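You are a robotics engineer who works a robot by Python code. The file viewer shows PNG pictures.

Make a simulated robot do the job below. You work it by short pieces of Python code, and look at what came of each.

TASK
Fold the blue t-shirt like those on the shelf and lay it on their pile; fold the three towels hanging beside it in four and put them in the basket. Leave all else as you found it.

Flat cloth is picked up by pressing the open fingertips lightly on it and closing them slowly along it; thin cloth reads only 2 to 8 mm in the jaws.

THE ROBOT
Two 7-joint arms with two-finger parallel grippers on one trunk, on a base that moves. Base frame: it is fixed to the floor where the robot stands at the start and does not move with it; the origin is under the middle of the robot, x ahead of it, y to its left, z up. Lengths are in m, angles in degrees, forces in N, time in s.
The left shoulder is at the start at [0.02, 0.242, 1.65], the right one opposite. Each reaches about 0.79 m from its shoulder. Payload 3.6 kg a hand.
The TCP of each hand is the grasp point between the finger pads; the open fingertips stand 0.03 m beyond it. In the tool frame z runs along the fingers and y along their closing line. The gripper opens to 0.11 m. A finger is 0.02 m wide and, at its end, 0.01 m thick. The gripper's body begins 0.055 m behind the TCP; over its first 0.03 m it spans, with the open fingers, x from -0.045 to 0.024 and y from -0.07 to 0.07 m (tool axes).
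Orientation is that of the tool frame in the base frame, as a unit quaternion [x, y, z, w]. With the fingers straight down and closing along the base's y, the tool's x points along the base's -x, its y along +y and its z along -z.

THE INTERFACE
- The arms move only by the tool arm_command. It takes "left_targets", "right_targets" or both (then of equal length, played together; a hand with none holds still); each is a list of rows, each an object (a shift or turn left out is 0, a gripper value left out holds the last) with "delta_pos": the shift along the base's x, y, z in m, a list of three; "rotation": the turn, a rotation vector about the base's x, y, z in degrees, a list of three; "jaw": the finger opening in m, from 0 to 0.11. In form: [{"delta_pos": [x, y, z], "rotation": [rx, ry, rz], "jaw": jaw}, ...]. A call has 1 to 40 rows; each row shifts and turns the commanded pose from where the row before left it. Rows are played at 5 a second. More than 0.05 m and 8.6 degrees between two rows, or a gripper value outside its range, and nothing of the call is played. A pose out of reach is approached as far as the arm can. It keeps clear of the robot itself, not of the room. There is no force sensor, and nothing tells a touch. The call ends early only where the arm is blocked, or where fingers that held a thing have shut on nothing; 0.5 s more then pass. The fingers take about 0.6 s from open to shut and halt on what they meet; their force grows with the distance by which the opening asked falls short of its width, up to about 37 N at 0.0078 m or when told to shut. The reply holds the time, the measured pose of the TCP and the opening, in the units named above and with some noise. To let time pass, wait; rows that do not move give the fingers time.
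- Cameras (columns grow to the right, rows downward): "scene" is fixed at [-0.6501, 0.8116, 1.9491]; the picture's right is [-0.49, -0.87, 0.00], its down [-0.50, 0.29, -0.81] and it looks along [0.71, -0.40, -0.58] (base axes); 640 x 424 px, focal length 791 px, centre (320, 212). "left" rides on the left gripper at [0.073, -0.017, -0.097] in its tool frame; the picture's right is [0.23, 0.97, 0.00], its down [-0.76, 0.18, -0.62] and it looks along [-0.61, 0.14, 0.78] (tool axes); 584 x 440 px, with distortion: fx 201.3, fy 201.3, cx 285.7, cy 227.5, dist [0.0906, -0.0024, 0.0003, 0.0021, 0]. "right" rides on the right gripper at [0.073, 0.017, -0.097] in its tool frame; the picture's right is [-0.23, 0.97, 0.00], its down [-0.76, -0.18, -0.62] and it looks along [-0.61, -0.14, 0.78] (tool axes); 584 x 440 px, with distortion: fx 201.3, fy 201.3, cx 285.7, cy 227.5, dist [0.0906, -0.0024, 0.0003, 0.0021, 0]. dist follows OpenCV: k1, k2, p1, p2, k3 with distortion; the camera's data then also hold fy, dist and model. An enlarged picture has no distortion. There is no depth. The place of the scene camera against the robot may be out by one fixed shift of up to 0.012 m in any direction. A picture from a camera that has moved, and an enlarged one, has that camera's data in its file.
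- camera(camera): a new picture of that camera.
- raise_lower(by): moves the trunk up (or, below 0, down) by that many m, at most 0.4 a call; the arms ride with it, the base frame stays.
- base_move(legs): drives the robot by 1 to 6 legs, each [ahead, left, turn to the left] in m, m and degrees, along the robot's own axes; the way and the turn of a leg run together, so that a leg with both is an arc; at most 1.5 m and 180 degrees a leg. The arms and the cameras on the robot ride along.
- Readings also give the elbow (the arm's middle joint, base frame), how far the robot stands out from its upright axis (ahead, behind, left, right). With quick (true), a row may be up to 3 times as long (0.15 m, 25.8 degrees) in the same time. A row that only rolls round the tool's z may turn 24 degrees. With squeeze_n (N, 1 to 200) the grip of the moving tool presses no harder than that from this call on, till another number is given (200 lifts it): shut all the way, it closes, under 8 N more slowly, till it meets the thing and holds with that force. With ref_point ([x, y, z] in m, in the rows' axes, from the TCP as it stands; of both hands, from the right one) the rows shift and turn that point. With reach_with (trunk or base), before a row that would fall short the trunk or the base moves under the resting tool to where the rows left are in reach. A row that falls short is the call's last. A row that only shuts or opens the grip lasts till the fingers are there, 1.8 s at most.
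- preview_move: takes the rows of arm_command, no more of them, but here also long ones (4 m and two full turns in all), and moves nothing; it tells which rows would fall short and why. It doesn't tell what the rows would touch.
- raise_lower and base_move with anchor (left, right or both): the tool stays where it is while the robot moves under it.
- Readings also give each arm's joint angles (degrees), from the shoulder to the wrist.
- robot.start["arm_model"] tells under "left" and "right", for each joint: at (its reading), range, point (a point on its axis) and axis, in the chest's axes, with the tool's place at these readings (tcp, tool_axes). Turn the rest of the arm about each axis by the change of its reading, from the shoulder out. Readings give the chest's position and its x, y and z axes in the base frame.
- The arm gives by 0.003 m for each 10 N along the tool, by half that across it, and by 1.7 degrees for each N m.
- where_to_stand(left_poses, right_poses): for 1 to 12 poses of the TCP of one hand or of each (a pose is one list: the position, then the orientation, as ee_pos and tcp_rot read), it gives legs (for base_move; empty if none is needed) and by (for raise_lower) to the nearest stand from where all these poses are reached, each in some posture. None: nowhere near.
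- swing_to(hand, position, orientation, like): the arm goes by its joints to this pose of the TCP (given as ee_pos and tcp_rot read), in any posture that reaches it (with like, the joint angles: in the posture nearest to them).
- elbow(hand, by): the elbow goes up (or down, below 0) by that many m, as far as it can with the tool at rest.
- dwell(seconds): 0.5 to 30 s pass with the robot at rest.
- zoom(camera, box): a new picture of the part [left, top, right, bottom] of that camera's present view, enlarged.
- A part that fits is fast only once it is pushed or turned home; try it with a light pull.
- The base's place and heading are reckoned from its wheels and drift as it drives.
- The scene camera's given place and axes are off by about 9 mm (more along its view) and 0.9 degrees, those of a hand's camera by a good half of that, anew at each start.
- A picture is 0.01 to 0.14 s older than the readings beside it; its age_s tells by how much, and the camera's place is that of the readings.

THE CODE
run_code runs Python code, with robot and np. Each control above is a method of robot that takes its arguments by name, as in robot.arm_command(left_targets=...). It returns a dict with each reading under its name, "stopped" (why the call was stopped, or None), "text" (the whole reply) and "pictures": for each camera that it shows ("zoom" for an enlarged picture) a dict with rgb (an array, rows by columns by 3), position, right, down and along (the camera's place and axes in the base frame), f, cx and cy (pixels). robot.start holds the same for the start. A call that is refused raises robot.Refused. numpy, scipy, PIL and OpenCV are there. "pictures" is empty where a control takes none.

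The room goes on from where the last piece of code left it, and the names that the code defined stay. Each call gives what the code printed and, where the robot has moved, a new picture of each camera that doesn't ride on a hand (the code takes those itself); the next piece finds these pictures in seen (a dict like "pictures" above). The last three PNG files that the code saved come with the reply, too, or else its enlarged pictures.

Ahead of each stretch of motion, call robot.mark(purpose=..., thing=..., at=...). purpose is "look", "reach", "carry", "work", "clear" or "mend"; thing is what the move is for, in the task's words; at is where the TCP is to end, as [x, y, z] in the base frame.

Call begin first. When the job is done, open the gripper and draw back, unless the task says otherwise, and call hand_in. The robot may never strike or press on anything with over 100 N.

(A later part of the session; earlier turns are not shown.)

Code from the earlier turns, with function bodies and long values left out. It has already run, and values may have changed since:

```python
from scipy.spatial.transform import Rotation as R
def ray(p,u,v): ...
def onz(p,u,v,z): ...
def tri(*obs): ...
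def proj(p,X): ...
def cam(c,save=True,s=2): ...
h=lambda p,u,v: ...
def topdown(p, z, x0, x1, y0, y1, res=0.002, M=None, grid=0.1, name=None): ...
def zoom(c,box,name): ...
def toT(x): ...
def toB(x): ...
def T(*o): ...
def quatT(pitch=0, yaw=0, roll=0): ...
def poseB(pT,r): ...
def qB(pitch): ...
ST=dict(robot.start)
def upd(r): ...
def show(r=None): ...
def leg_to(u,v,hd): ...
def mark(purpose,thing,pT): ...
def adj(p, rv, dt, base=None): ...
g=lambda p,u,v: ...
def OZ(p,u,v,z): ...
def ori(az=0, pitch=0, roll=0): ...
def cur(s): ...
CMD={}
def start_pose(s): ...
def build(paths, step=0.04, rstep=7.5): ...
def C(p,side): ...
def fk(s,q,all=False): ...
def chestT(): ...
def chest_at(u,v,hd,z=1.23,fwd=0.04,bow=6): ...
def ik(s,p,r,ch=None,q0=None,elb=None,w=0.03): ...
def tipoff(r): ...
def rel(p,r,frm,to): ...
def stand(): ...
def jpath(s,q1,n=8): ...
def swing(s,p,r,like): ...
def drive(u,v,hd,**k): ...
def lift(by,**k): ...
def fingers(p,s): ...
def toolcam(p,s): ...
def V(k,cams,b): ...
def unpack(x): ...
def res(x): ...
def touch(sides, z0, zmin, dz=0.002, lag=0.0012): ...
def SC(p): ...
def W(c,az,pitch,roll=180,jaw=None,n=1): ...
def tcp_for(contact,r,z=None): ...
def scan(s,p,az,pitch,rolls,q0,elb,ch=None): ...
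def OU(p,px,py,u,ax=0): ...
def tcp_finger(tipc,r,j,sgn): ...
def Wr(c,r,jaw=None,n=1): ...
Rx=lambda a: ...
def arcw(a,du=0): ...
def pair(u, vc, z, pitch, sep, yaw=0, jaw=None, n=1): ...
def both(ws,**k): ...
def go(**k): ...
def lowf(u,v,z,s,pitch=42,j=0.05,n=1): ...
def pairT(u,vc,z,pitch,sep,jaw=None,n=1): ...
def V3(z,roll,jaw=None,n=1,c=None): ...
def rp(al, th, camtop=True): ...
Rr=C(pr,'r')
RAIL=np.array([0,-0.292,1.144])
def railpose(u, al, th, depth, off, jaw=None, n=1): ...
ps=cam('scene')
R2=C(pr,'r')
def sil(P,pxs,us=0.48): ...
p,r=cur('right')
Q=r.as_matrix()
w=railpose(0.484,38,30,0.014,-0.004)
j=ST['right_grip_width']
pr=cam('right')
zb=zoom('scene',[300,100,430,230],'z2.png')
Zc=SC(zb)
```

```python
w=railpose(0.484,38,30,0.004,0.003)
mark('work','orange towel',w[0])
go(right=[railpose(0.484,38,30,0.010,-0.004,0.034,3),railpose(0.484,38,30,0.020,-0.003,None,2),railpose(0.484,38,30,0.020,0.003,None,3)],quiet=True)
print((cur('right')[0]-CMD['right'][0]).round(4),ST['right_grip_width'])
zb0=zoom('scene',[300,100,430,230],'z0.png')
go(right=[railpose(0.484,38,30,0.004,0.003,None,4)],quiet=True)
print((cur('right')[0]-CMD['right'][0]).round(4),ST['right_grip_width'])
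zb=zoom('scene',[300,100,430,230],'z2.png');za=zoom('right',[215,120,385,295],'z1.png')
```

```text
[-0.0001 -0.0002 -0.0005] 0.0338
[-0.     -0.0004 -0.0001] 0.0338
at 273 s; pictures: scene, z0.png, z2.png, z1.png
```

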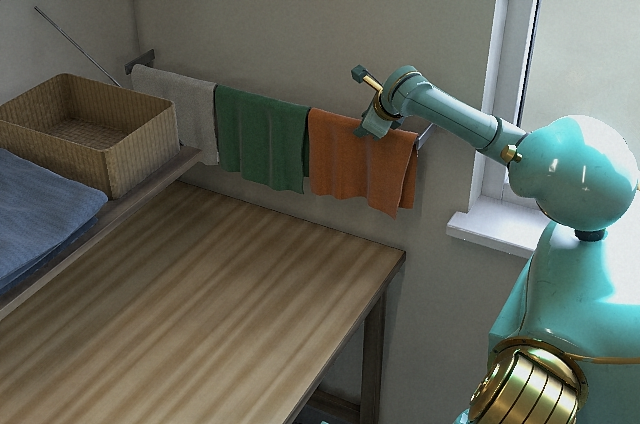

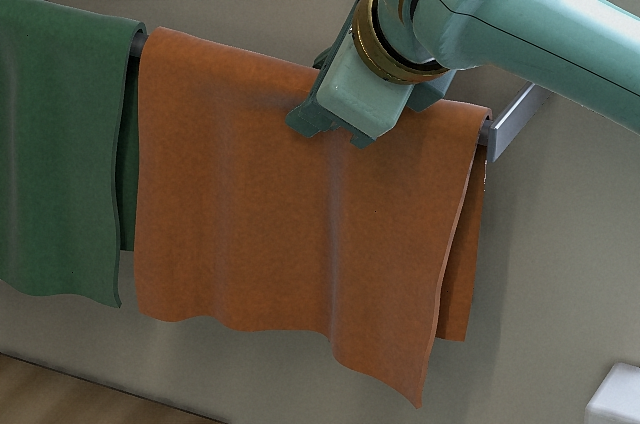

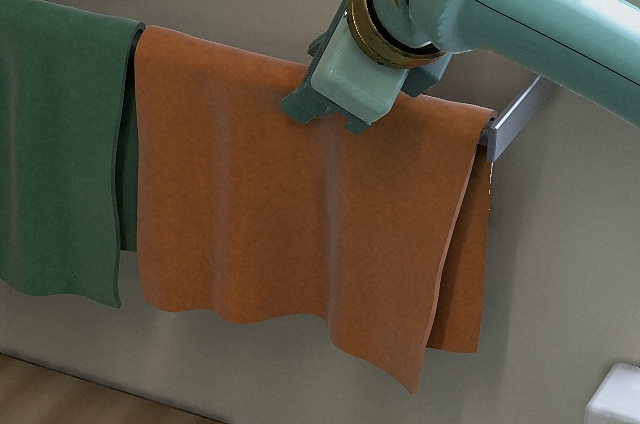

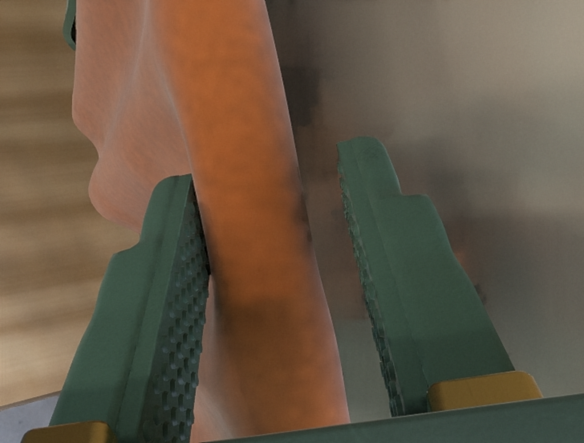

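```python
Zc=SC(zb);print('front',OU(Zc,415,393,0.377),OU(Zc,415,393,-0.286,ax=1),'back',OU(Zc,477,352,0.364),OU(Zc,477,352,-0.309,ax=1))
w=railpose(0.484,38,30,-0.04,-0.004)
mark('reach','orange towel',railpose(0.484,38,30,0.015,-0.004)[0])
go(right=[railpose(0.484,38,30,0.006,-0.003,None,1),railpose(0.484,38,30,0.015,-0.004,None,2)],quiet=True)
go(right=[(None,None,0.0)],kw={'squeeze_n':8},quiet=True);print(ST['right_grip_width'])
mark('carry','orange towel',w[0])
o=go(right=[railpose(0.484,38,30,-0.005,-0.004,None,4),railpose(0.484,38,30,-0.02,-0.004,None,6),railpose(0.484,38,30,-0.04,-0.004,None,3)])
print((cur('right')[0]-CMD['right'][0]).round(4),ST['right_grip_width'],ST['stopped'])
zb=zoom('scene',[300,80,450,230],'z2.png');pr=cam('right')
```

```text
front [ 0.377  -0.2569  0.9587] [ 0.3885 -0.286   0.9362] back [ 0.364  -0.3323  0.9495] [ 0.3555 -0.309   0.9667]
0.0229
t 279.7 base T [-0.116  0.125] hd -0.4 chest [-0.078  0.126  1.231] bow 6.4 out [0.61, 0.29, 0.4, 0.53] travel [-0.345, 0.418]
  left [0.271 0.22  0.8  ] z [ 1. -0.  0.] y [0. 0. 1.] jaw 0.0489 elb [0.045 0.465 0.95 ] [27.0, 23.6, -93.8, 87.4, -39.4, -102.3, 57.8]
  right [ 0.466 -0.258  1.197] z [ 0.61 -0.39 -0.68] y [ 0.   -0.87  0.5 ] jaw 0.014 elb [ 0.162 -0.327  1.16 ] [73.3, 45.5, -37.8, 101.5, 81.3, -135.2, -118.3]
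[-0.     -0.0009 -0.    ] 0.014 None
at 281 s; pictures: scene, z2.png, right.png
```

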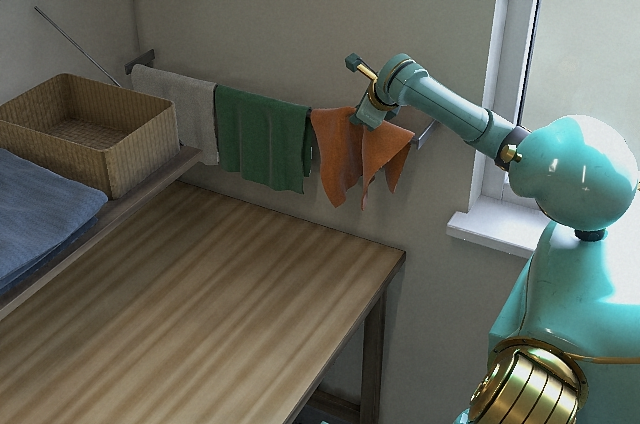

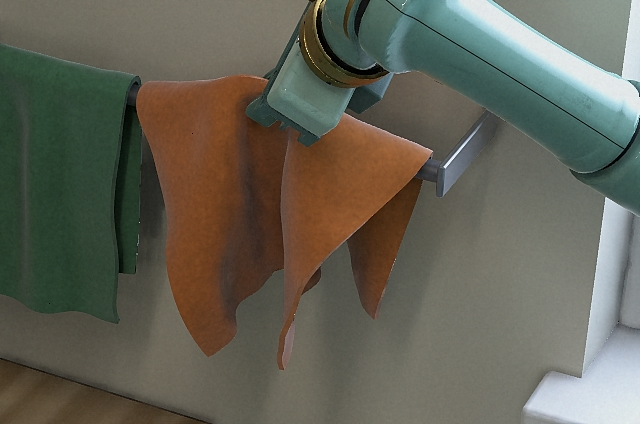

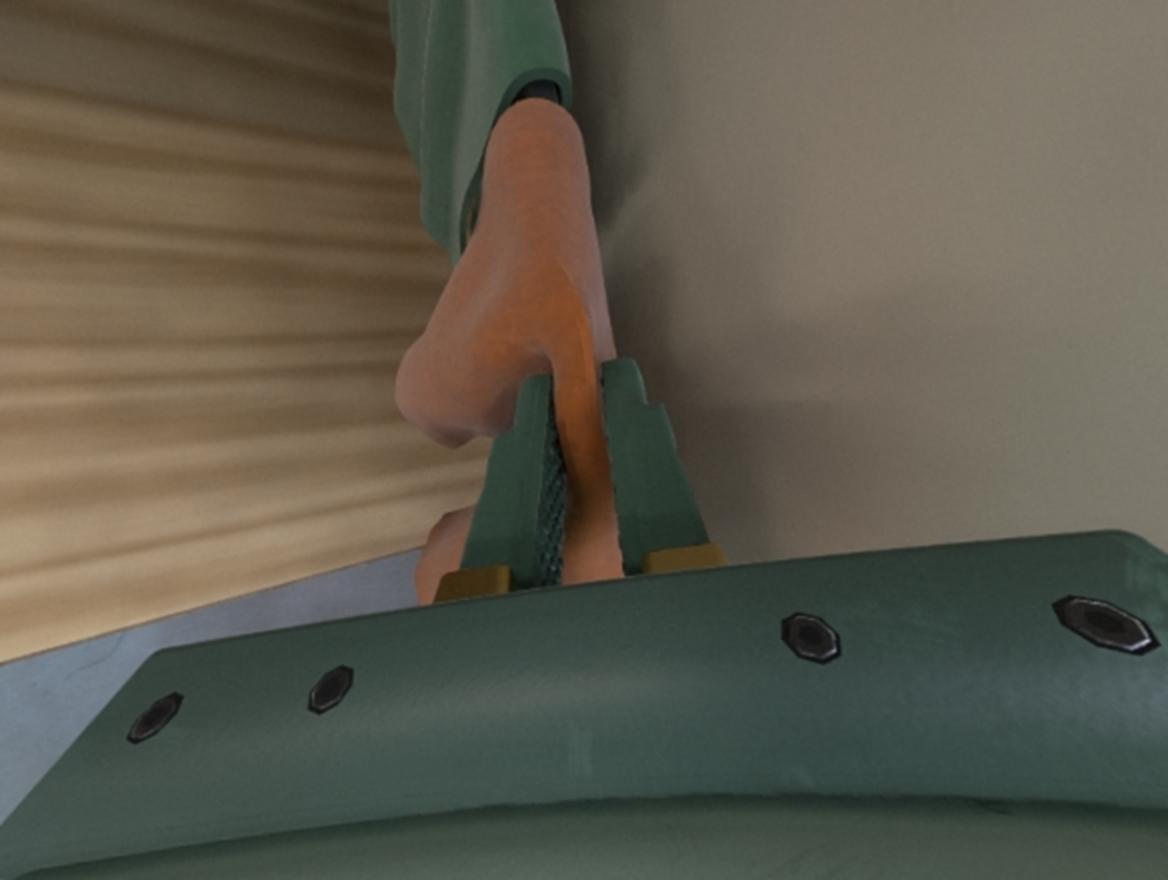

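```python
w=railpose(0.47,38,35,-0.06,0.0)
mark('mend','orange towel',w[0])
go(right=[railpose(0.484,38,30,-0.018,-0.004,None,3)],quiet=True)
go(right=[railpose(0.484,38,30,-0.015,-0.003,0.05,3),railpose(0.47,38,35,-0.06,0.0,None,2)],kw={'squeeze_n':200})
zb=zoom('scene',[300,80,450,230],'z2.png');pr=cam('right')
```

```text
t 284.5 base T [-0.116  0.125] hd -0.4 chest [-0.078  0.126  1.231] bow 6.4 out [0.6, 0.29, 0.4, 0.53] travel [-0.345, 0.418]
  left [0.271 0.22  0.8  ] z [ 1. -0.  0.] y [0. 0. 1.] jaw 0.0489 elb [0.045 0.465 0.95 ] [26.9, 23.6, -93.8, 87.4, -39.4, -102.3, 57.8]
  right [ 0.452 -0.244  1.212] z [ 0.61 -0.45 -0.65] y [ 0.   -0.82  0.57] jaw 0.0502 elb [ 0.167 -0.322  1.165] [75.1, 44.6, -39.8, 105.4, 85.9, -145.3, -111.6]
at 286 s; pictures: scene, z2.png, right.png
```

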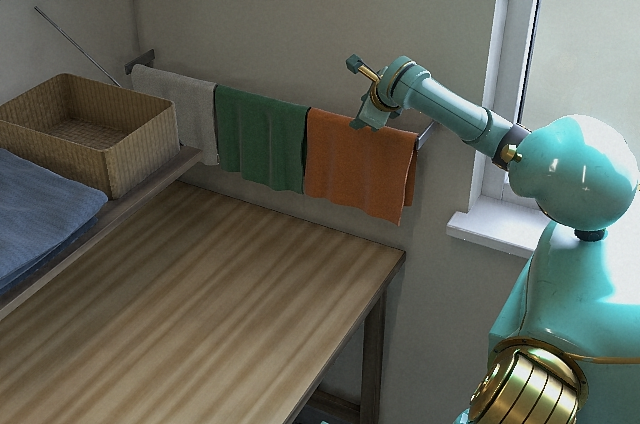

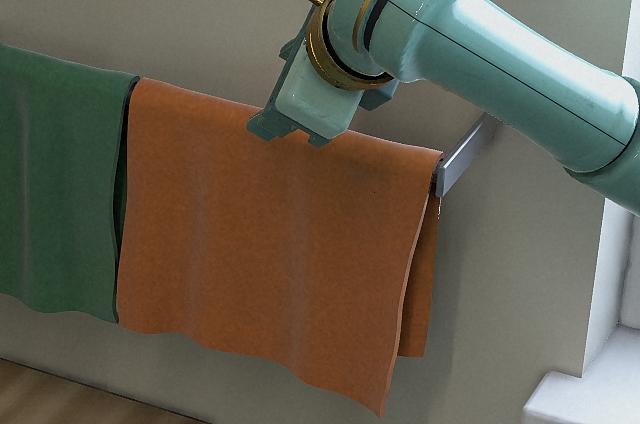

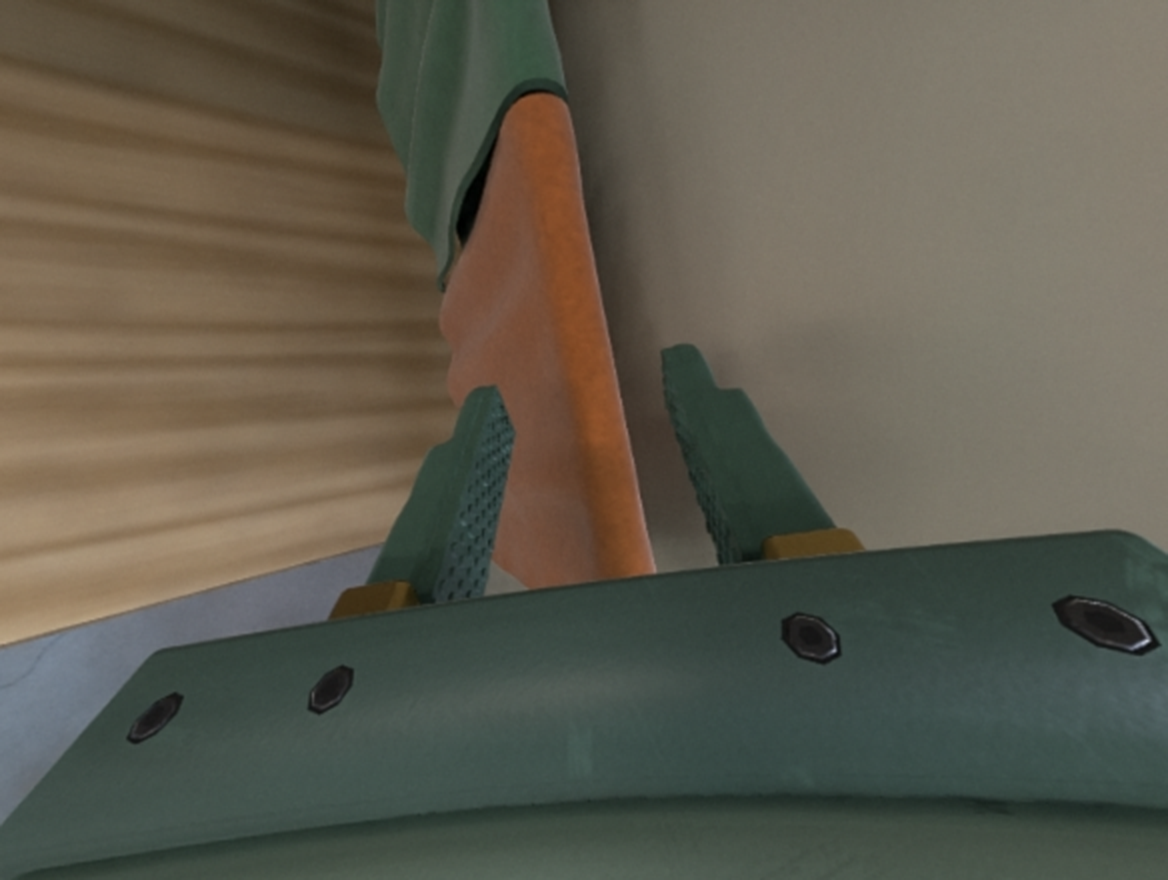

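```python
Zc=SC(zb);print('front',OU(Zc,382,416,-0.28,ax=1),'back',OU(Zc,423,357,-0.309,ax=1),'top near',OU(Zc,441,153,-0.295,ax=1),'top far',OU(Zc,143,78,-0.29,ax=1),'bot far',OU(Zc,119,325,-0.28,ax=1))
RAIL=np.array([0,-0.289,1.142])
def test(st,un,uf,aR,aL,th,pr_=True):
    ch=chest_at(*st);out=[]
    hd=np.radians(st[2]);f=np.array([np.cos(hd),np.sin(hd),0]);l=np.array([-np.sin(hd),np.cos(hd),0])
    for s,u,al,sg,q0 in (('right',un,aR,-1,[60,35,-30,105,60,-120,-120]),('left',uf,aL,1,[70,20,-60,70,10,-60,0])):
        w=railpose(u,al,th,0.015,0)
        q,e,Wp=ik(s,w[0],w[1],ch,q0,elb=ch[0]+0.2*f+sg*0.33*l+[0,0,-0.2],w=0.005)
        print(st,s,q.round(),round(e,4),'elb',Wp[3].round(2),'wr',Wp[5].round(2))
for st in [(-0.05,0.14,-35),(-0.03,0.14,-25),(-0.05,0.18,-45)]:
    test(st,0.39,0.575,35,25,55)
```

```text
front [ 0.3785 -0.28    0.9254] back [ 0.3597 -0.309   0.9696] top near [ 0.3538 -0.295   1.1582] top far [ 0.5944 -0.29    1.1602] bot far [ 0.6121 -0.28    0.9353]
(-0.05, 0.14, -35) right [  60.    8.  -44.  106.   38. -131. -150.] 0.0 elb [ 0.06 -0.26  1.06] wr [ 0.26 -0.15  1.24]
(-0.05, 0.14, -35) left [ 77.  -2. -37.  54.  48. -67. -79.] 0.0 elb [0.37 0.11 1.15] wr [ 0.48 -0.14  1.25]
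(-0.03, 0.14, -25) right [  51.   17.  -34.  121.   45. -146. -145.] 0.0 elb [ 0.1  -0.27  1.03] wr [ 0.26 -0.15  1.24]
(-0.03, 0.14, -25) left [ 85. -17. -43.  33.  51. -55. -87.] 0.0 elb [0.34 0.11 1.19] wr [ 0.48 -0.14  1.25]
(-0.05, 0.18, -45) right [  65.    1.  -48.   92.   32. -112. -162.] 0.0 elb [ 0.03 -0.22  1.08] wr [ 0.26 -0.15  1.24]
(-0.05, 0.18, -45) left [ 73.   5. -30.  60.  43. -72. -75.] 0.0 elb [0.38 0.11 1.13] wr [ 0.48 -0.14  1.25]
at 286 s; pictures: none, as the robot has not moved
```

```python
def carry_pose(w,st_new,st_old=None):
    # pose w (T frame) wanted after the drive -> pose to take before it
    so=stand() if st_old is None else st_old;d=R.from_euler('z',so[2]-st_new[2],degrees=True)
    p=d.apply(np.array(w[0])-[st_new[0],st_new[1],0])+[so[0],so[1],0]
    return (p,d*w[1])+tuple(w[2:])
stN=(-0.05,0.14,-35)
wl=Wr([0.60,-0.12,1.24],rp(25,55),0.045);wl0=carry_pose(wl,stN);print(wl0[0].round(3))
mark('reach','orange towel',wl[0])
go(left=[Wr([0.40,0.24,0.93],ori(-5,85,-90),0.045),wl0],step=0.048,rstep=8.3)
drive(*stN,anchor='right');print(ST['stopped'])
ps=cam('scene');pr=cam('right');pl=cam('left')
```

```text
[0.544 0.292 1.256]
t 288.5 base T [-0.116  0.125] hd -0.3 chest [-0.078  0.126  1.231] bow 6.4 out [0.7, 0.29, 0.49, 0.53] travel [-0.345, 0.418]
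  left [0.545 0.292 1.256] z [ 0.77 -0.37 -0.52] y [ 0.33 -0.47  0.82] jaw 0.0458 elb [0.185 0.551 1.301] [113.1, 41.3, -91.7, 87.8, 90.4, -53.7, -61.7]
  right [ 0.451 -0.244  1.212] z [ 0.61 -0.45 -0.65] y [ 0.   -0.82  0.57] jaw 0.0502 elb [ 0.168 -0.323  1.164] [75.2, 44.7, -39.8, 105.5, 86.1, -145.4, -111.5]
t 294.2 base T [-0.051  0.143] hd -34.0 chest [-0.019  0.118  1.231] bow 6.4 out [0.7, 0.32, 0.49, 0.31] travel [-0.344, 0.419]
  left [ 0.591 -0.092  1.255] z [ 0.43 -0.74 -0.52] y [ 0.01 -0.57  0.82] jaw 0.0458 elb [0.437 0.323 1.301] [113.0, 41.3, -91.7, 87.7, 90.3, -53.7, -61.7]
  right [ 0.457 -0.238  1.211] z [ 0.62 -0.45 -0.65] y [ 0.   -0.82  0.57] jaw 0.0502 elb [ 0.117 -0.269  1.189] [85.9, 4.8, -54.0, 81.6, 66.6, -119.8, -134.3]
None
at 294 s; pictures: scene, scene.png, right.png, left.png
```

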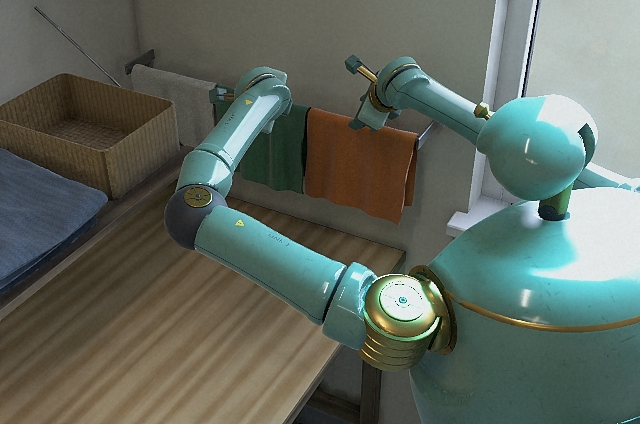

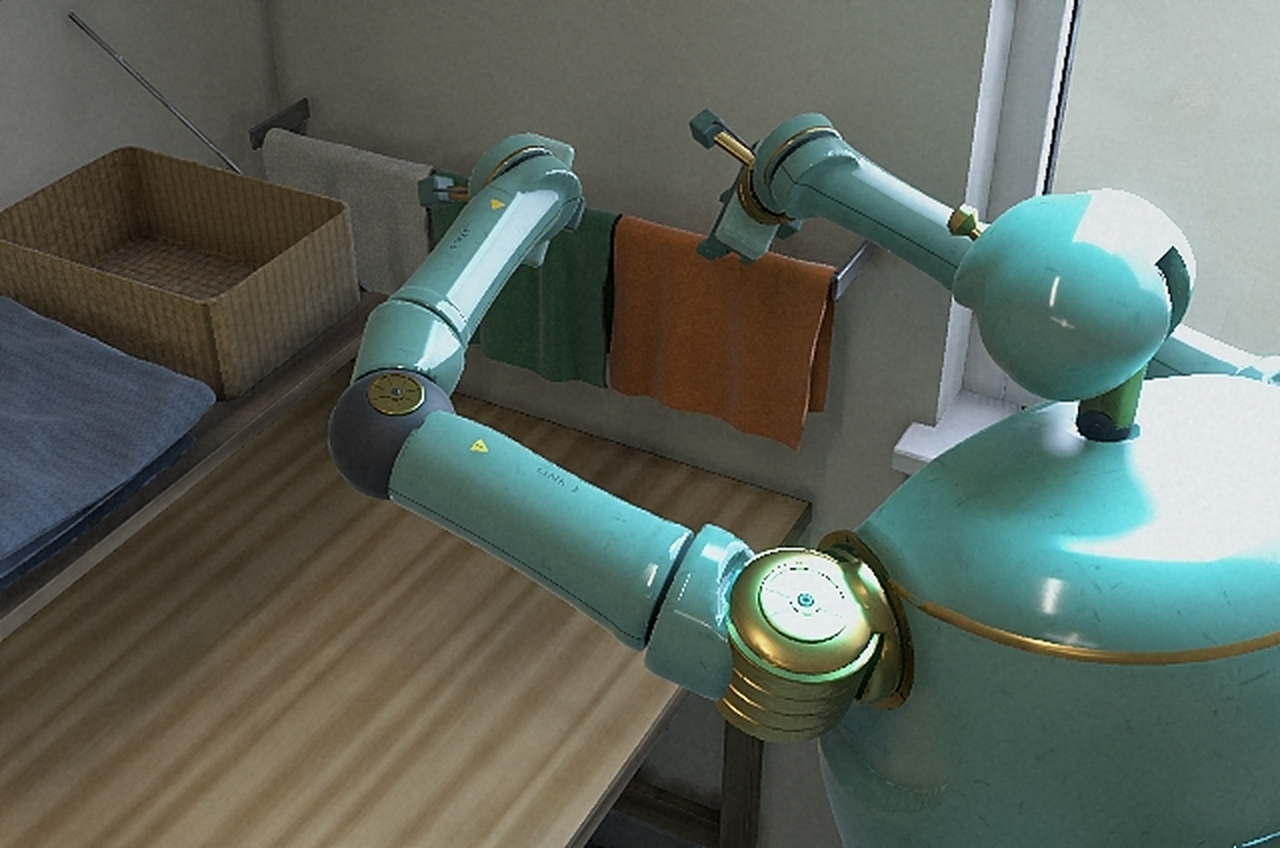

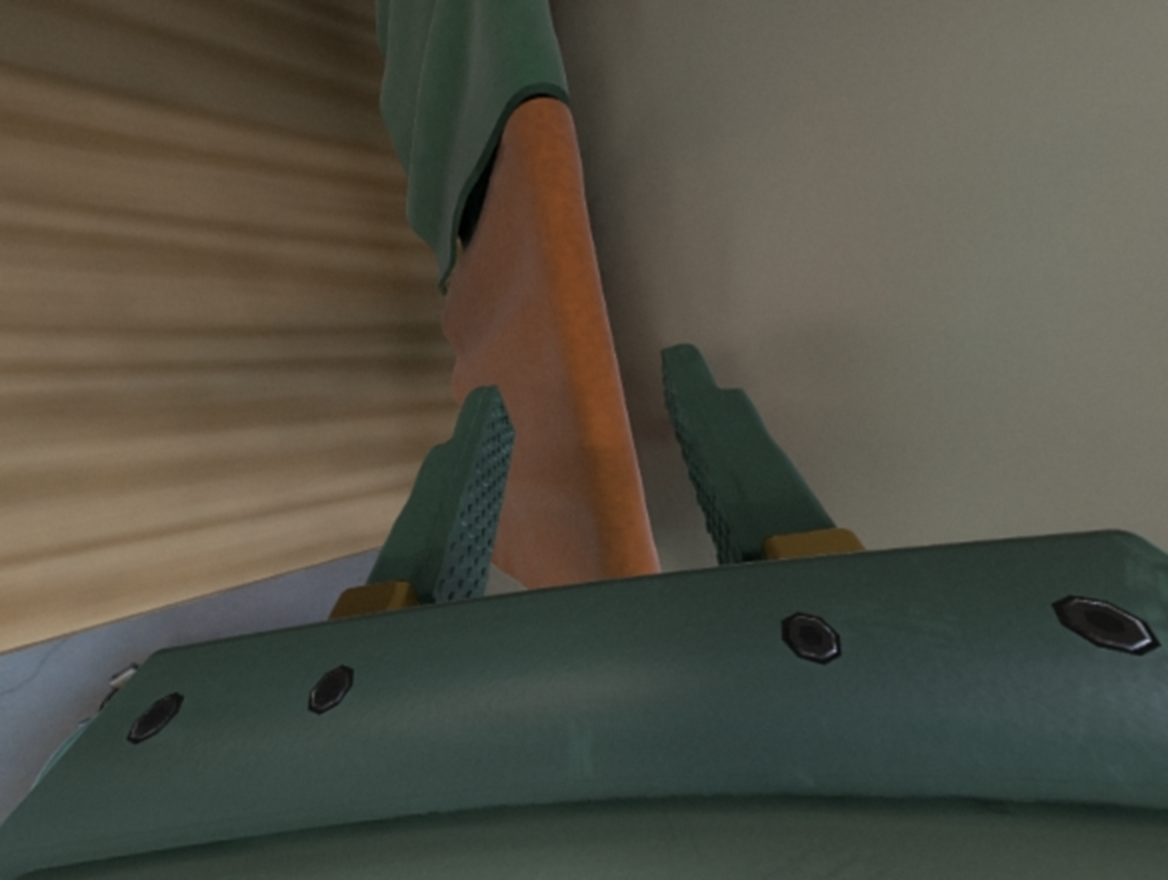

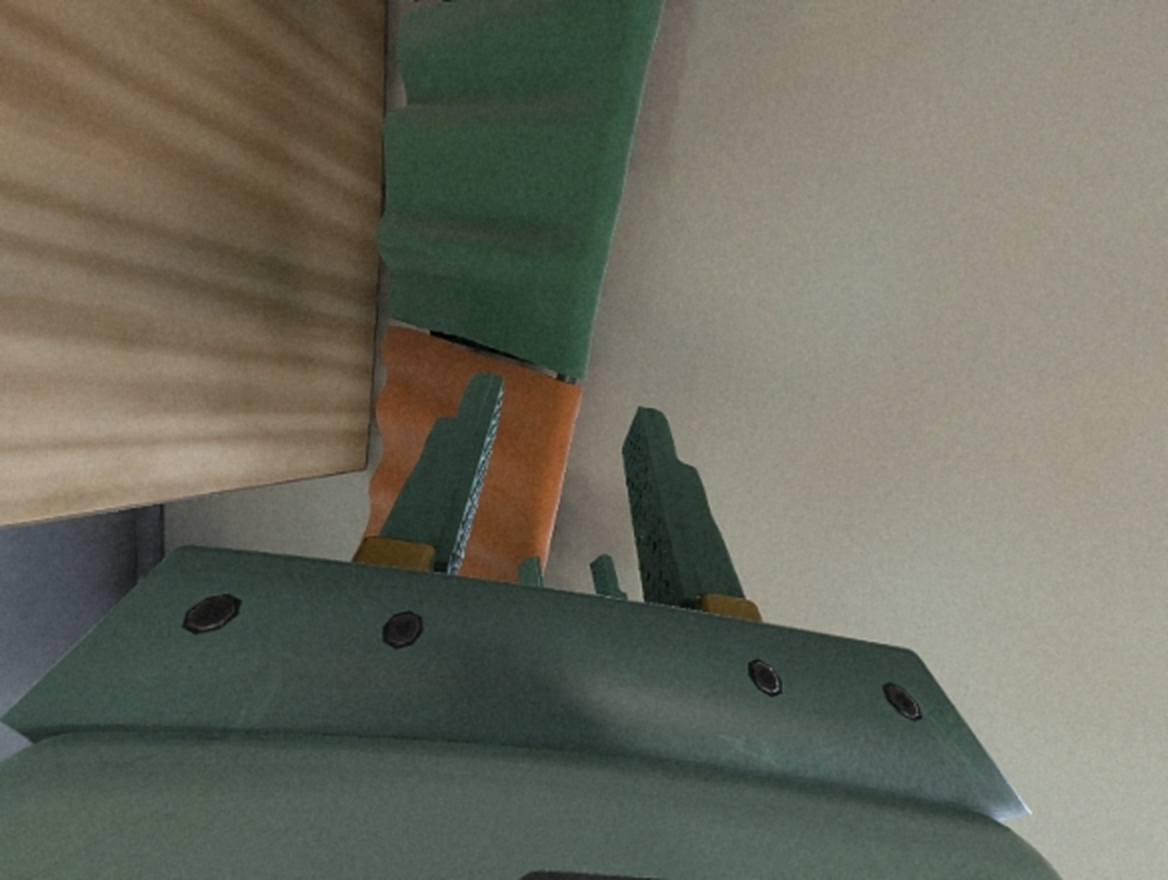

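```python
RAIL=np.array([0,-0.283,1.142])
wr_=railpose(0.392,35,55,-0.025,0,0.045);wl_=railpose(0.578,25,55,-0.025,0,0.045)
mark('reach','orange towel',wr_[0])
go(right=[railpose(0.405,36,50,-0.055,0,0.045),wr_],left=[railpose(0.585,25,55,-0.08,0,0.045),wl_])
ps=cam('scene',False);pr=cam('right');pl=cam('left')
```

```text
t 295.7 base T [-0.051  0.143] hd -34.0 chest [-0.019  0.118  1.231] bow 6.4 out [0.76, 0.32, 0.37, 0.36] travel [-0.344, 0.419]
  left [ 0.565 -0.24   1.172] z [ 0.42 -0.74 -0.52] y [-0.   -0.57  0.82] jaw 0.0458 elb [0.418 0.183 1.264] [103.3, 15.8, -94.4, 64.5, 77.1, -44.4, -57.5]
  right [ 0.374 -0.243  1.171] z [ 0.58 -0.67 -0.47] y [-0.   -0.57  0.82] jaw 0.0442 elb [ 0.078 -0.302  1.142] [77.6, 14.3, -63.4, 106.9, 65.8, -143.2, -120.3]
at 296 s; pictures: scene, right.png, left.png
```

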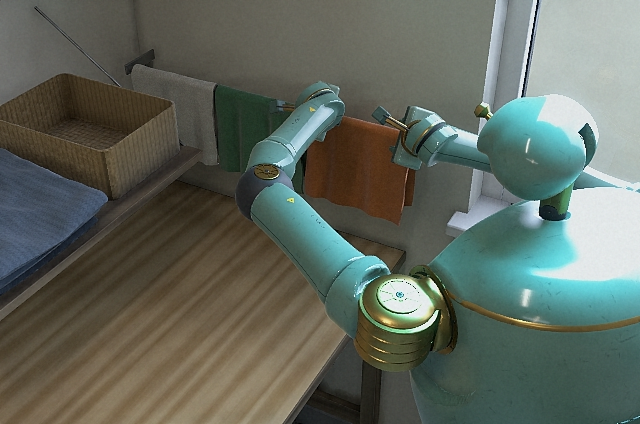

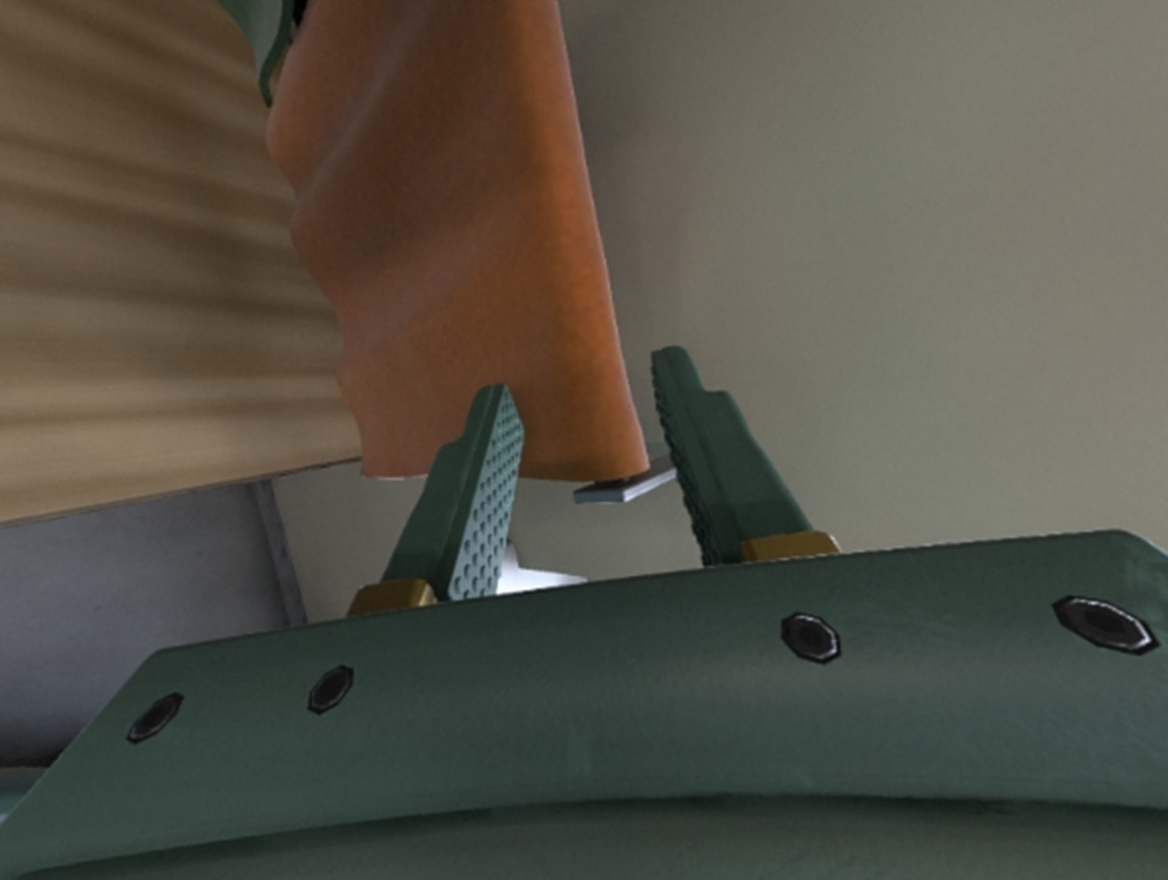

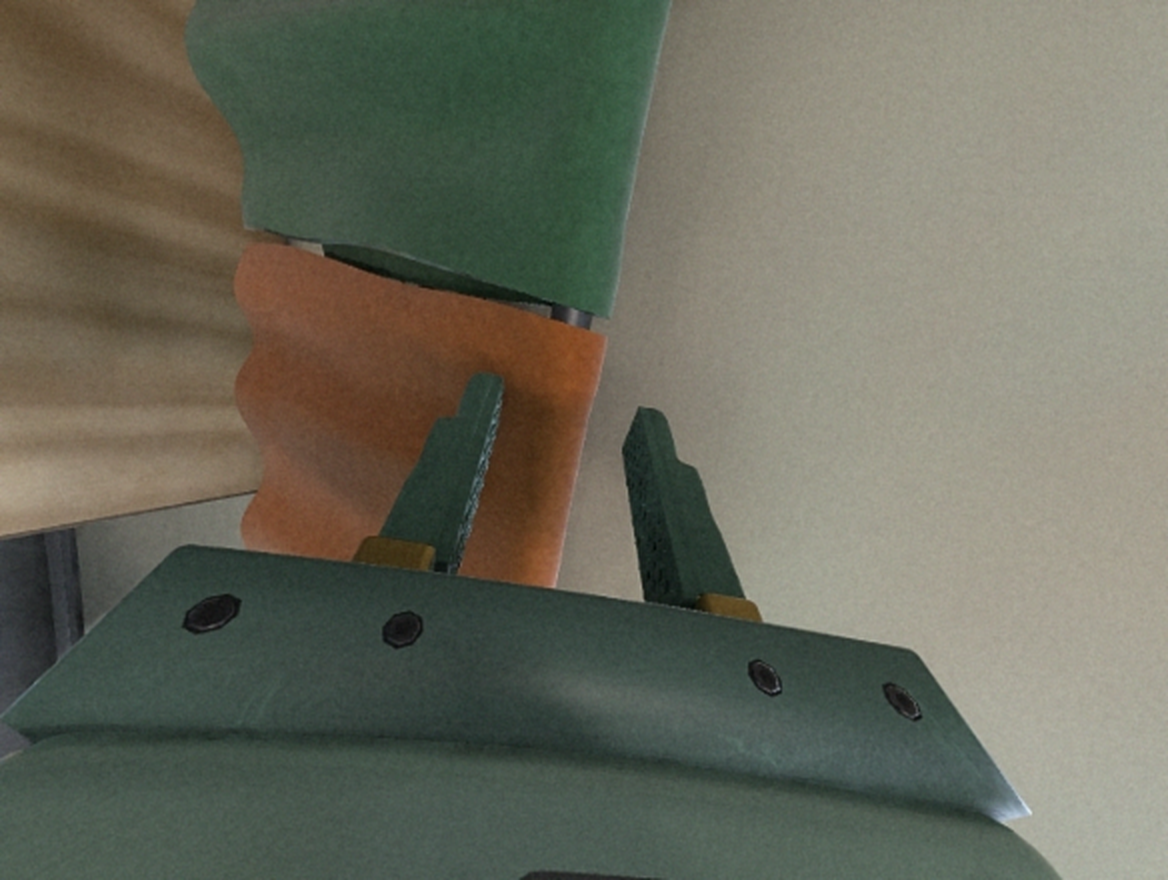

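```python
R2=C(pr,'r');L2=C(pl,'l')
print('R top sil',sil(R2,[(649,468),(622,345),(594,200)]))
print('L top sil',sil(L2,[(606,338),(580,455),(557,580),(610,316),(640,140)]))
print('L rail',sil(L2,[(553,313),(592,322)]))
print('near edge',OZ(*h(R2,640,473),1.155),'bracket',OZ(*h(R2,625,495),1.156),'far edge',OZ(*h(L2,604,338),1.155),'green',OZ(*h(L2,608,318),1.155))
print('L hem front',OU(*h(L2,245,246),-0.275,ax=1),OU(*h(L2,245,228),-0.275,ax=1),'green back',OU(*h(L2,323,248),-0.30,ax=1))
za=zoom('left',[110,90,320,200],'z1.png')
```

```text
R top sil [(np.float64(0.361), array([ 0.54, -0.84]), np.float64(-0.0182)), (np.float64(0.408), array([ 0.55, -0.84]), np.float64(-0.0161)), (np.float64(0.46), array([ 0.55, -0.83]), np.float64(-0.0146))]
L top sil [(np.float64(0.607), array([ 0.44, -0.9 ]), np.float64(-0.0123)), (np.float64(0.558), array([ 0.43, -0.9 ]), np.float64(-0.0126)), (np.float64(0.498), array([ 0.42, -0.91]), np.float64(-0.015)), (np.float64(0.615), array([ 0.44, -0.9 ]), np.float64(-0.0119)), (np.float64(0.672), array([ 0.46, -0.89]), np.float64(-0.0083))]
L rail [(np.float64(0.611), array([ 0.55, -0.83]), np.float64(0.0103)), (np.float64(0.611), array([ 0.47, -0.88]), np.float64(-0.0055))]
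near edge [ 0.359 -0.29   1.155] bracket [ 0.354 -0.276  1.156] far edge [ 0.606 -0.283  1.155] green [ 0.613 -0.282  1.155]
L hem front [ 0.6155 -0.275   0.9158] [ 0.6251 -0.275   0.9161] green back [ 0.6265 -0.3     0.9454]
at 296 s; pictures: z1.png
```

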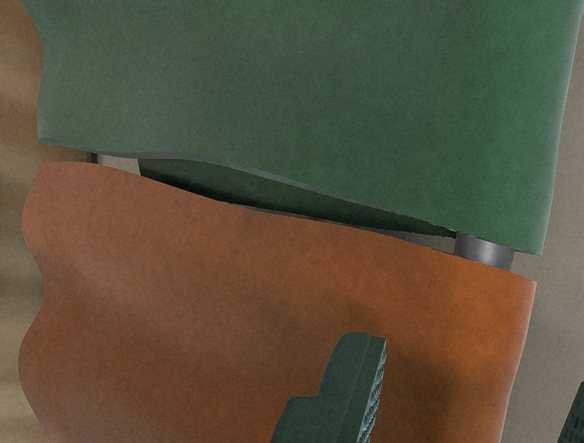

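```python
RL={'right':np.array([0,-0.286,1.1425]),'left':np.array([0,-0.2795,1.142])};UP={'right':0.40,'left':0.585};AL={'right':35,'left':25};TH=55
def rw(s,depth,off,jaw=None,n=1,du=0):
    t=np.radians(TH);w=np.array([0,-np.sin(t),-np.cos(t)]);b=np.array([0,-np.cos(t),np.sin(t)])
    return Wr(RL[s]+[UP[s]+du,0,0]+depth*w+off*b,rp(AL[s],TH),jaw,n)
def rgo(ws,sides=('left','right'),**k): return go(**{s:[rw(s,*w) for w in ws] for s in sides},**k)
def lag():
    print({s:((cur(s)[0]-CMD[s][0]).round(4).tolist(),ST[s+'_grip_width']) for s in CMD})
mark('reach','orange towel',rw('right',0.024,0.004)[0])
rgo([(0.0,0.002,None,1),(0.024,0.004,0.038,3)],quiet=True);lag()
go(left=[(None,None,0.0)],right=[(None,None,0.0)],kw={'squeeze_n':3},quiet=True);lag()
zb0=zoom('scene',[300,100,430,230],'z0.png')
pr=cam('right');pl=cam('left')
```

```text
{'right': ([-0.0001, -0.0002, 0.0006], 0.0382), 'left': ([-0.0004, 0.0004, 0.0003], 0.0374)}
{'right': ([0.0002, 0.0015, -0.001], 0.0247), 'left': ([-0.0003, 0.0017, -0.0012], 0.0268)}
at 304 s; pictures: scene, z0.png, right.png, left.png
```

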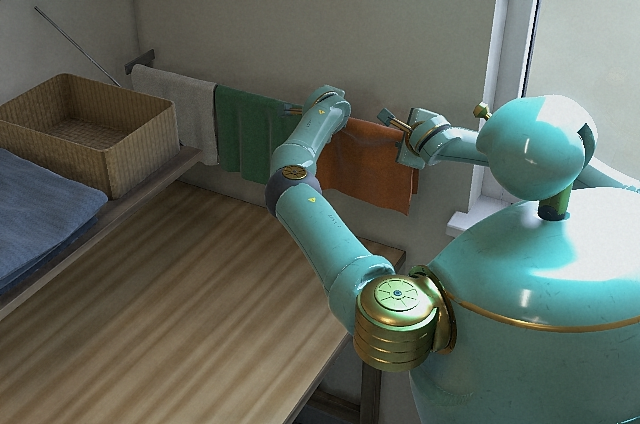

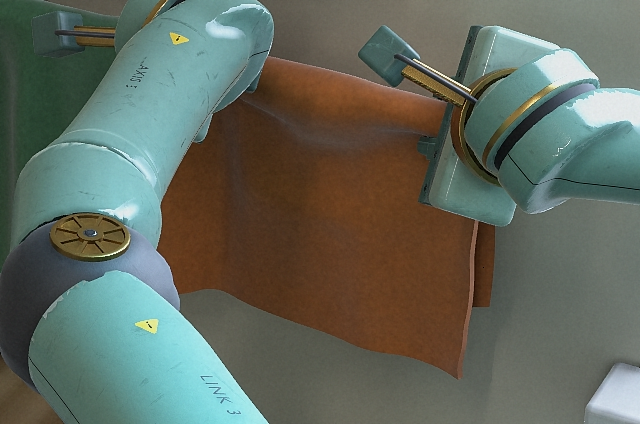

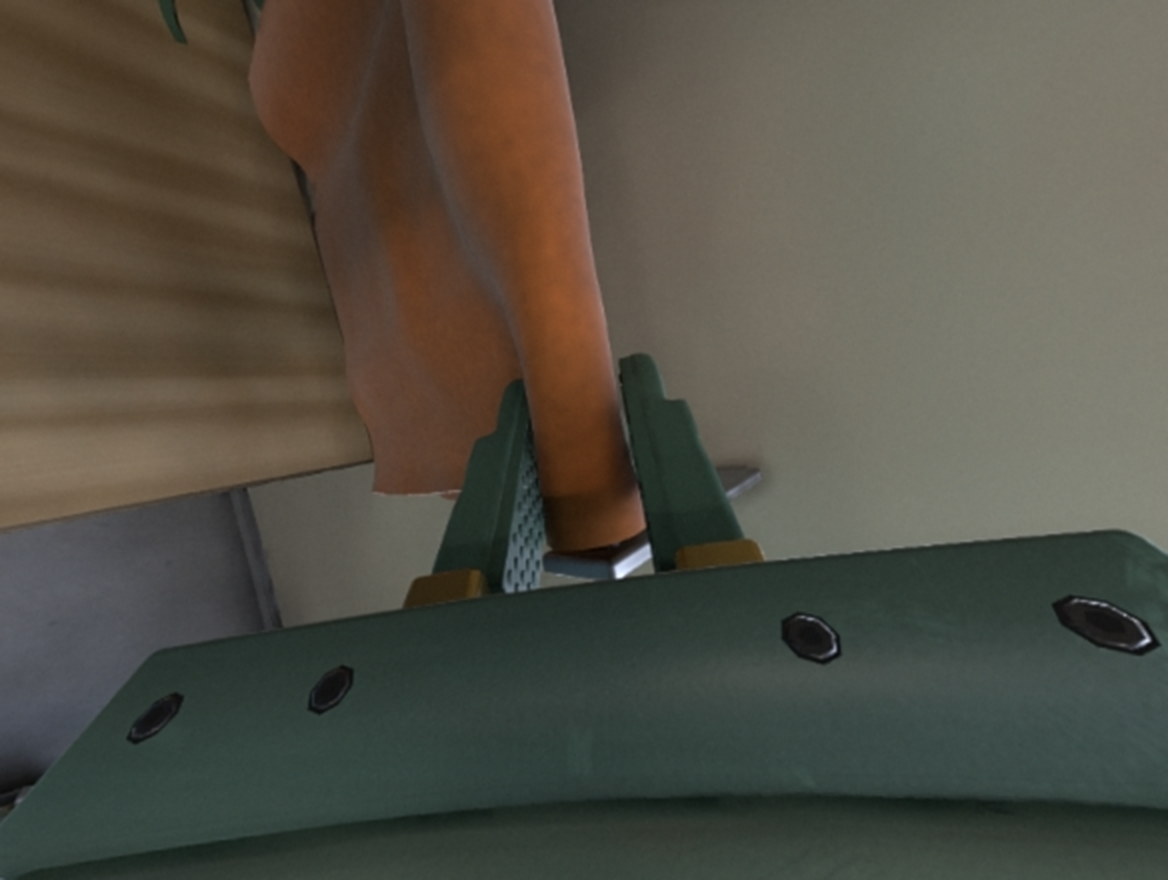

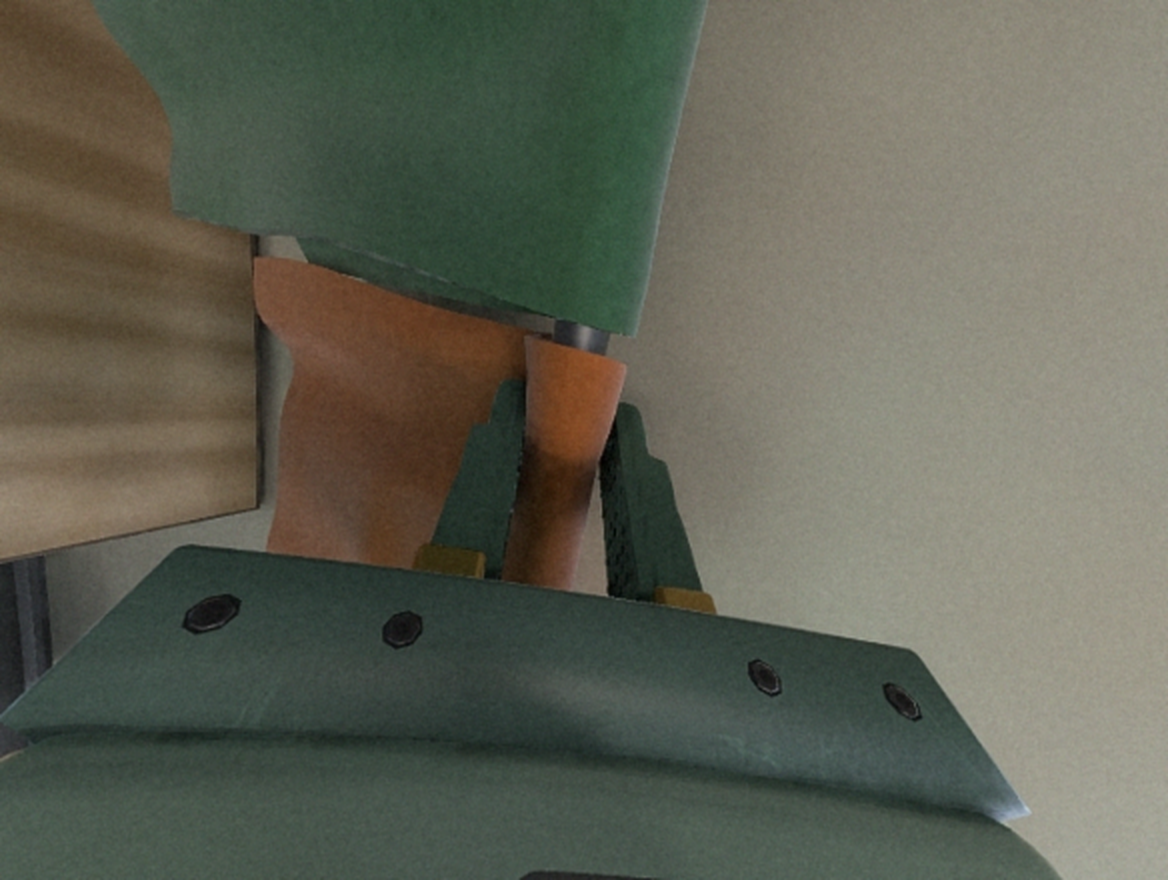

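```python
RL['right']=RL['right']+0.001*np.array([0,-0.574,0.819]);RL['left']=RL['left']-0.0004*np.array([0,-0.574,0.819])
mark('work','orange towel',rw('right',0.010,0.0065)[0])
rgo([(0.024,0.0065,0.034,2),(0.010,0.0065,None,4)],quiet=True,kw={'squeeze_n':8});lag()
zb0=zoom('scene',[300,100,430,230],'z0.png')
rgo([(0.010,0.0,0.022,3),(0.010,0.0,0.0,1)],quiet=True,kw={'squeeze_n':8});lag()
mark('carry','orange towel',rw('right',-0.05,0)[0])
rgo([(-0.004,0,None,3),(-0.02,0,None,6),(-0.05,0,None,3)]);lag()
zb=zoom('scene',[290,70,450,230],'z2.png');pl=cam('left')
```

```text
{'right': ([0.0003, 0.0003, -0.0005], 0.0351), 'left': ([0.0001, 0.0008, -0.0002], 0.0343)}
{'right': ([-0.0003, -0.0, -0.0002], 0.0224), 'left': ([-0.0001, 0.0005, 0.0001], 0.0213)}
t 312.0 base T [-0.051  0.143] hd -34.0 chest [-0.019  0.118  1.231] bow 6.4 out [0.75, 0.32, 0.39, 0.33] travel [-0.344, 0.419]
  left [ 0.572 -0.216  1.185] z [ 0.43  0.74 -0.52] y [0.49 0.29 0.82] jaw 0.007 elb [0.426 0.208 1.271] [104.7, 20.6, -93.8, 69.5, 78.5, -45.8, -57.2]
  right [ 0.383 -0.225  1.186] z [ 0.3   0.83 -0.47] y [0.49 0.29 0.82] jaw 0.0114 elb [ 0.094 -0.286  1.15 ] [79.1, 10.1, -62.4, 104.3, 68.8, -147.8, -118.2]
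{'right': ([0.0002, 0.0007, 0.0001], 0.0114), 'left': ([-0.0004, 0.0003, -0.0004], 0.007)}
at 313 s; pictures: scene, z0.png, z2.png, left.png
```

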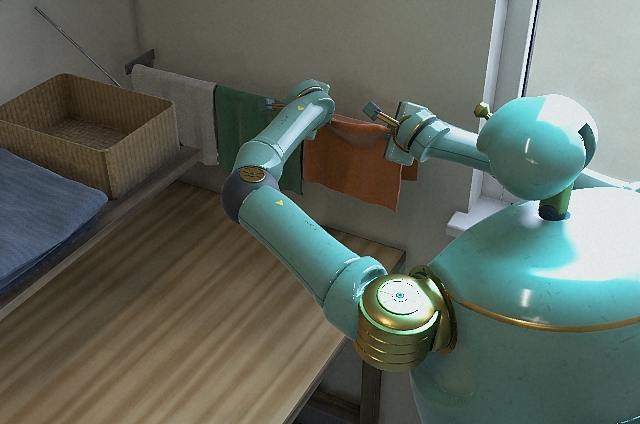

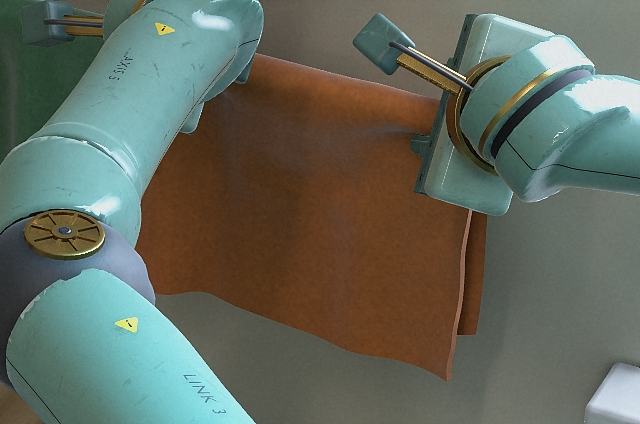

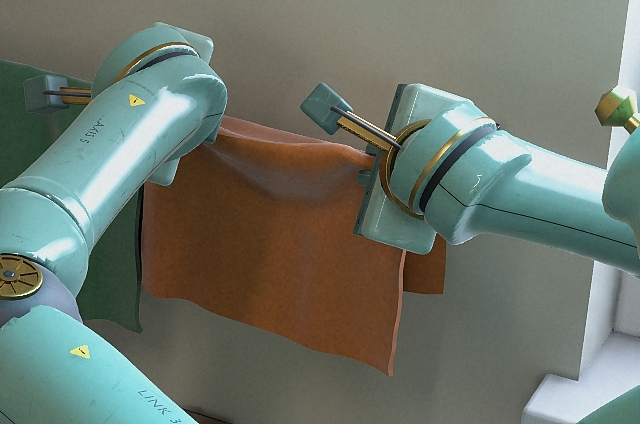

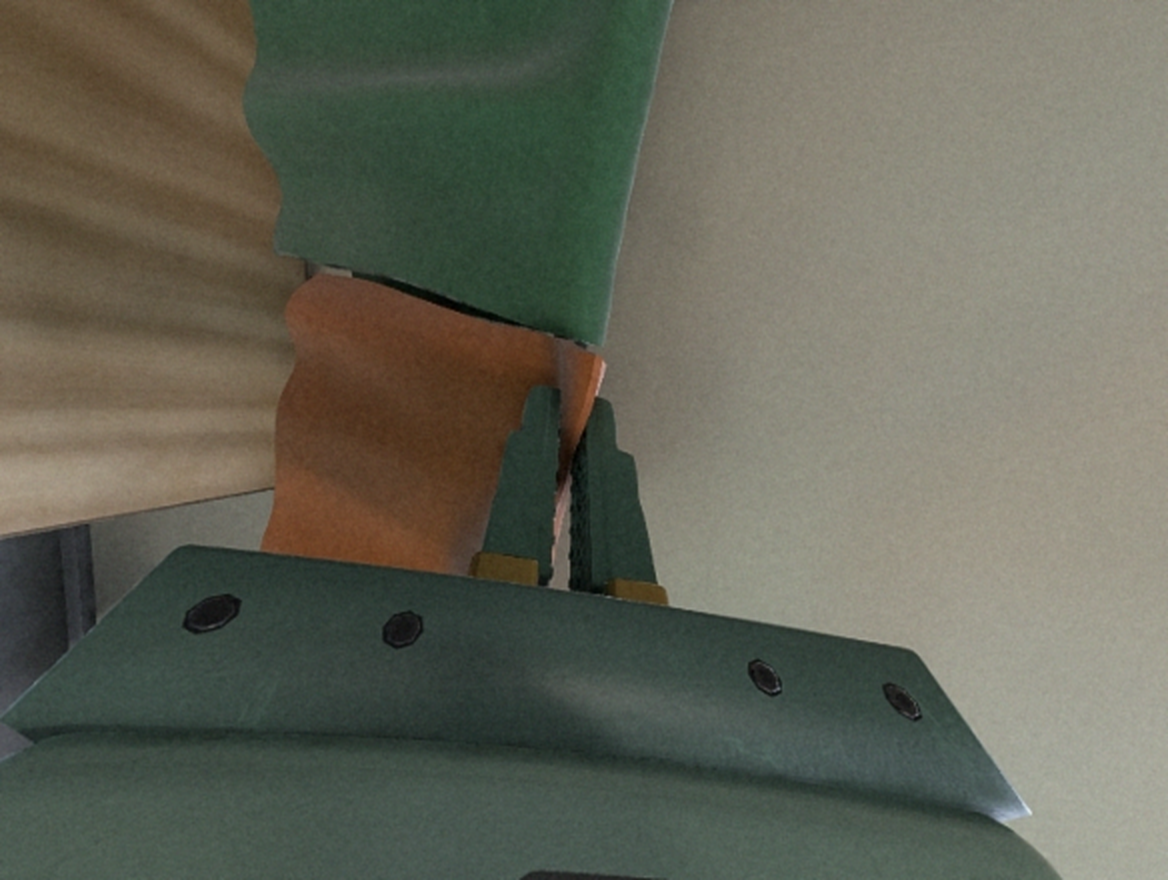

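```python
TH=np.radians(31.3);THR=55
def rw(s,depth,off,jaw=None,n=1,du=0):
    t=np.radians(THR);w=np.array([0,-np.sin(t),-np.cos(t)]);b=np.array([0,-np.cos(t),np.sin(t)])
    return Wr(RL[s]+[UP[s]+du,0,0]+depth*w+off*b,rp(AL[s],THR),jaw,n)
def upair(u,v,z,th,sep,yaw=0,jaw=None,n=1,aL=None,aR=None):
    # right fingertips at (u,v,z), left ones sep farther along the line (yaw 0: along u)
    Z=R.from_euler('z',yaw,degrees=True);c=np.array([u,v,z])
    return Wr(c+Z.apply([sep,0,0]),Z*rp(AL['left'] if aL is None else aL,th),jaw,n),Wr(c,Z*rp(AL['right'] if aR is None else aR,th),jaw,n)
show()
path=[upair(0.40,-0.17,1.215,52,0.187,2),upair(0.40,-0.07,1.19,45,0.187,2),upair(0.395,-0.06,1.03,35,0.187,1),upair(0.395,-0.04,0.97,30,0.187,1),upair(0.395,0.04,0.89,30,0.187,1),upair(0.395,0.135,0.797,30,0.187,1)]
both(path,preview=True)
print(OZ(*h(R2,360,458),0.782),OZ(*h(R2,5,525),0.782),OZ(*h(L2,256,492),0.782),OZ(*h(L2,5,537),0.782))
```

```text
t 312.0 base T [-0.051  0.143] hd -34.0 chest [-0.019  0.118  1.231] bow 6.4 out [0.75, 0.32, 0.39, 0.33] travel [-0.344, 0.419]
  left [ 0.572 -0.216  1.185] z [ 0.42 -0.74 -0.52] y [ 0.   -0.57  0.82] jaw 0.007 elb [0.426 0.208 1.271] [104.7, 20.6, -93.8, 69.5, 78.5, -45.8, -57.2]
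  right [ 0.383 -0.225  1.186] z [ 0.57 -0.67 -0.47] y [ 0.   -0.57  0.82] jaw 0.0114 elb [ 0.094 -0.286  1.15 ] [79.1, 10.1, -62.4, 104.3, 68.8, -147.8, -118.2]
19 rows; right hand would fall short: row 17, 18, 19 (row 17: joint 2 at its end (1 is at the shoulder); short by 0.022 m and 0.0 degrees; no clear posture reaches the last pose from here; it does with the base 0.0 m ahead and 0.1 to the left; it does with the tool turned by [16.0, 20.0, 15.0] degrees about the base axes; with reach_with the robot looks for a place from which the rows are in reach)
[ 0.396 -0.332  0.782] [ 0.387 -0.128  0.782] [ 0.4   -0.348  0.782] [ 0.394 -0.214  0.782]
at 314 s; pictures: scene
```

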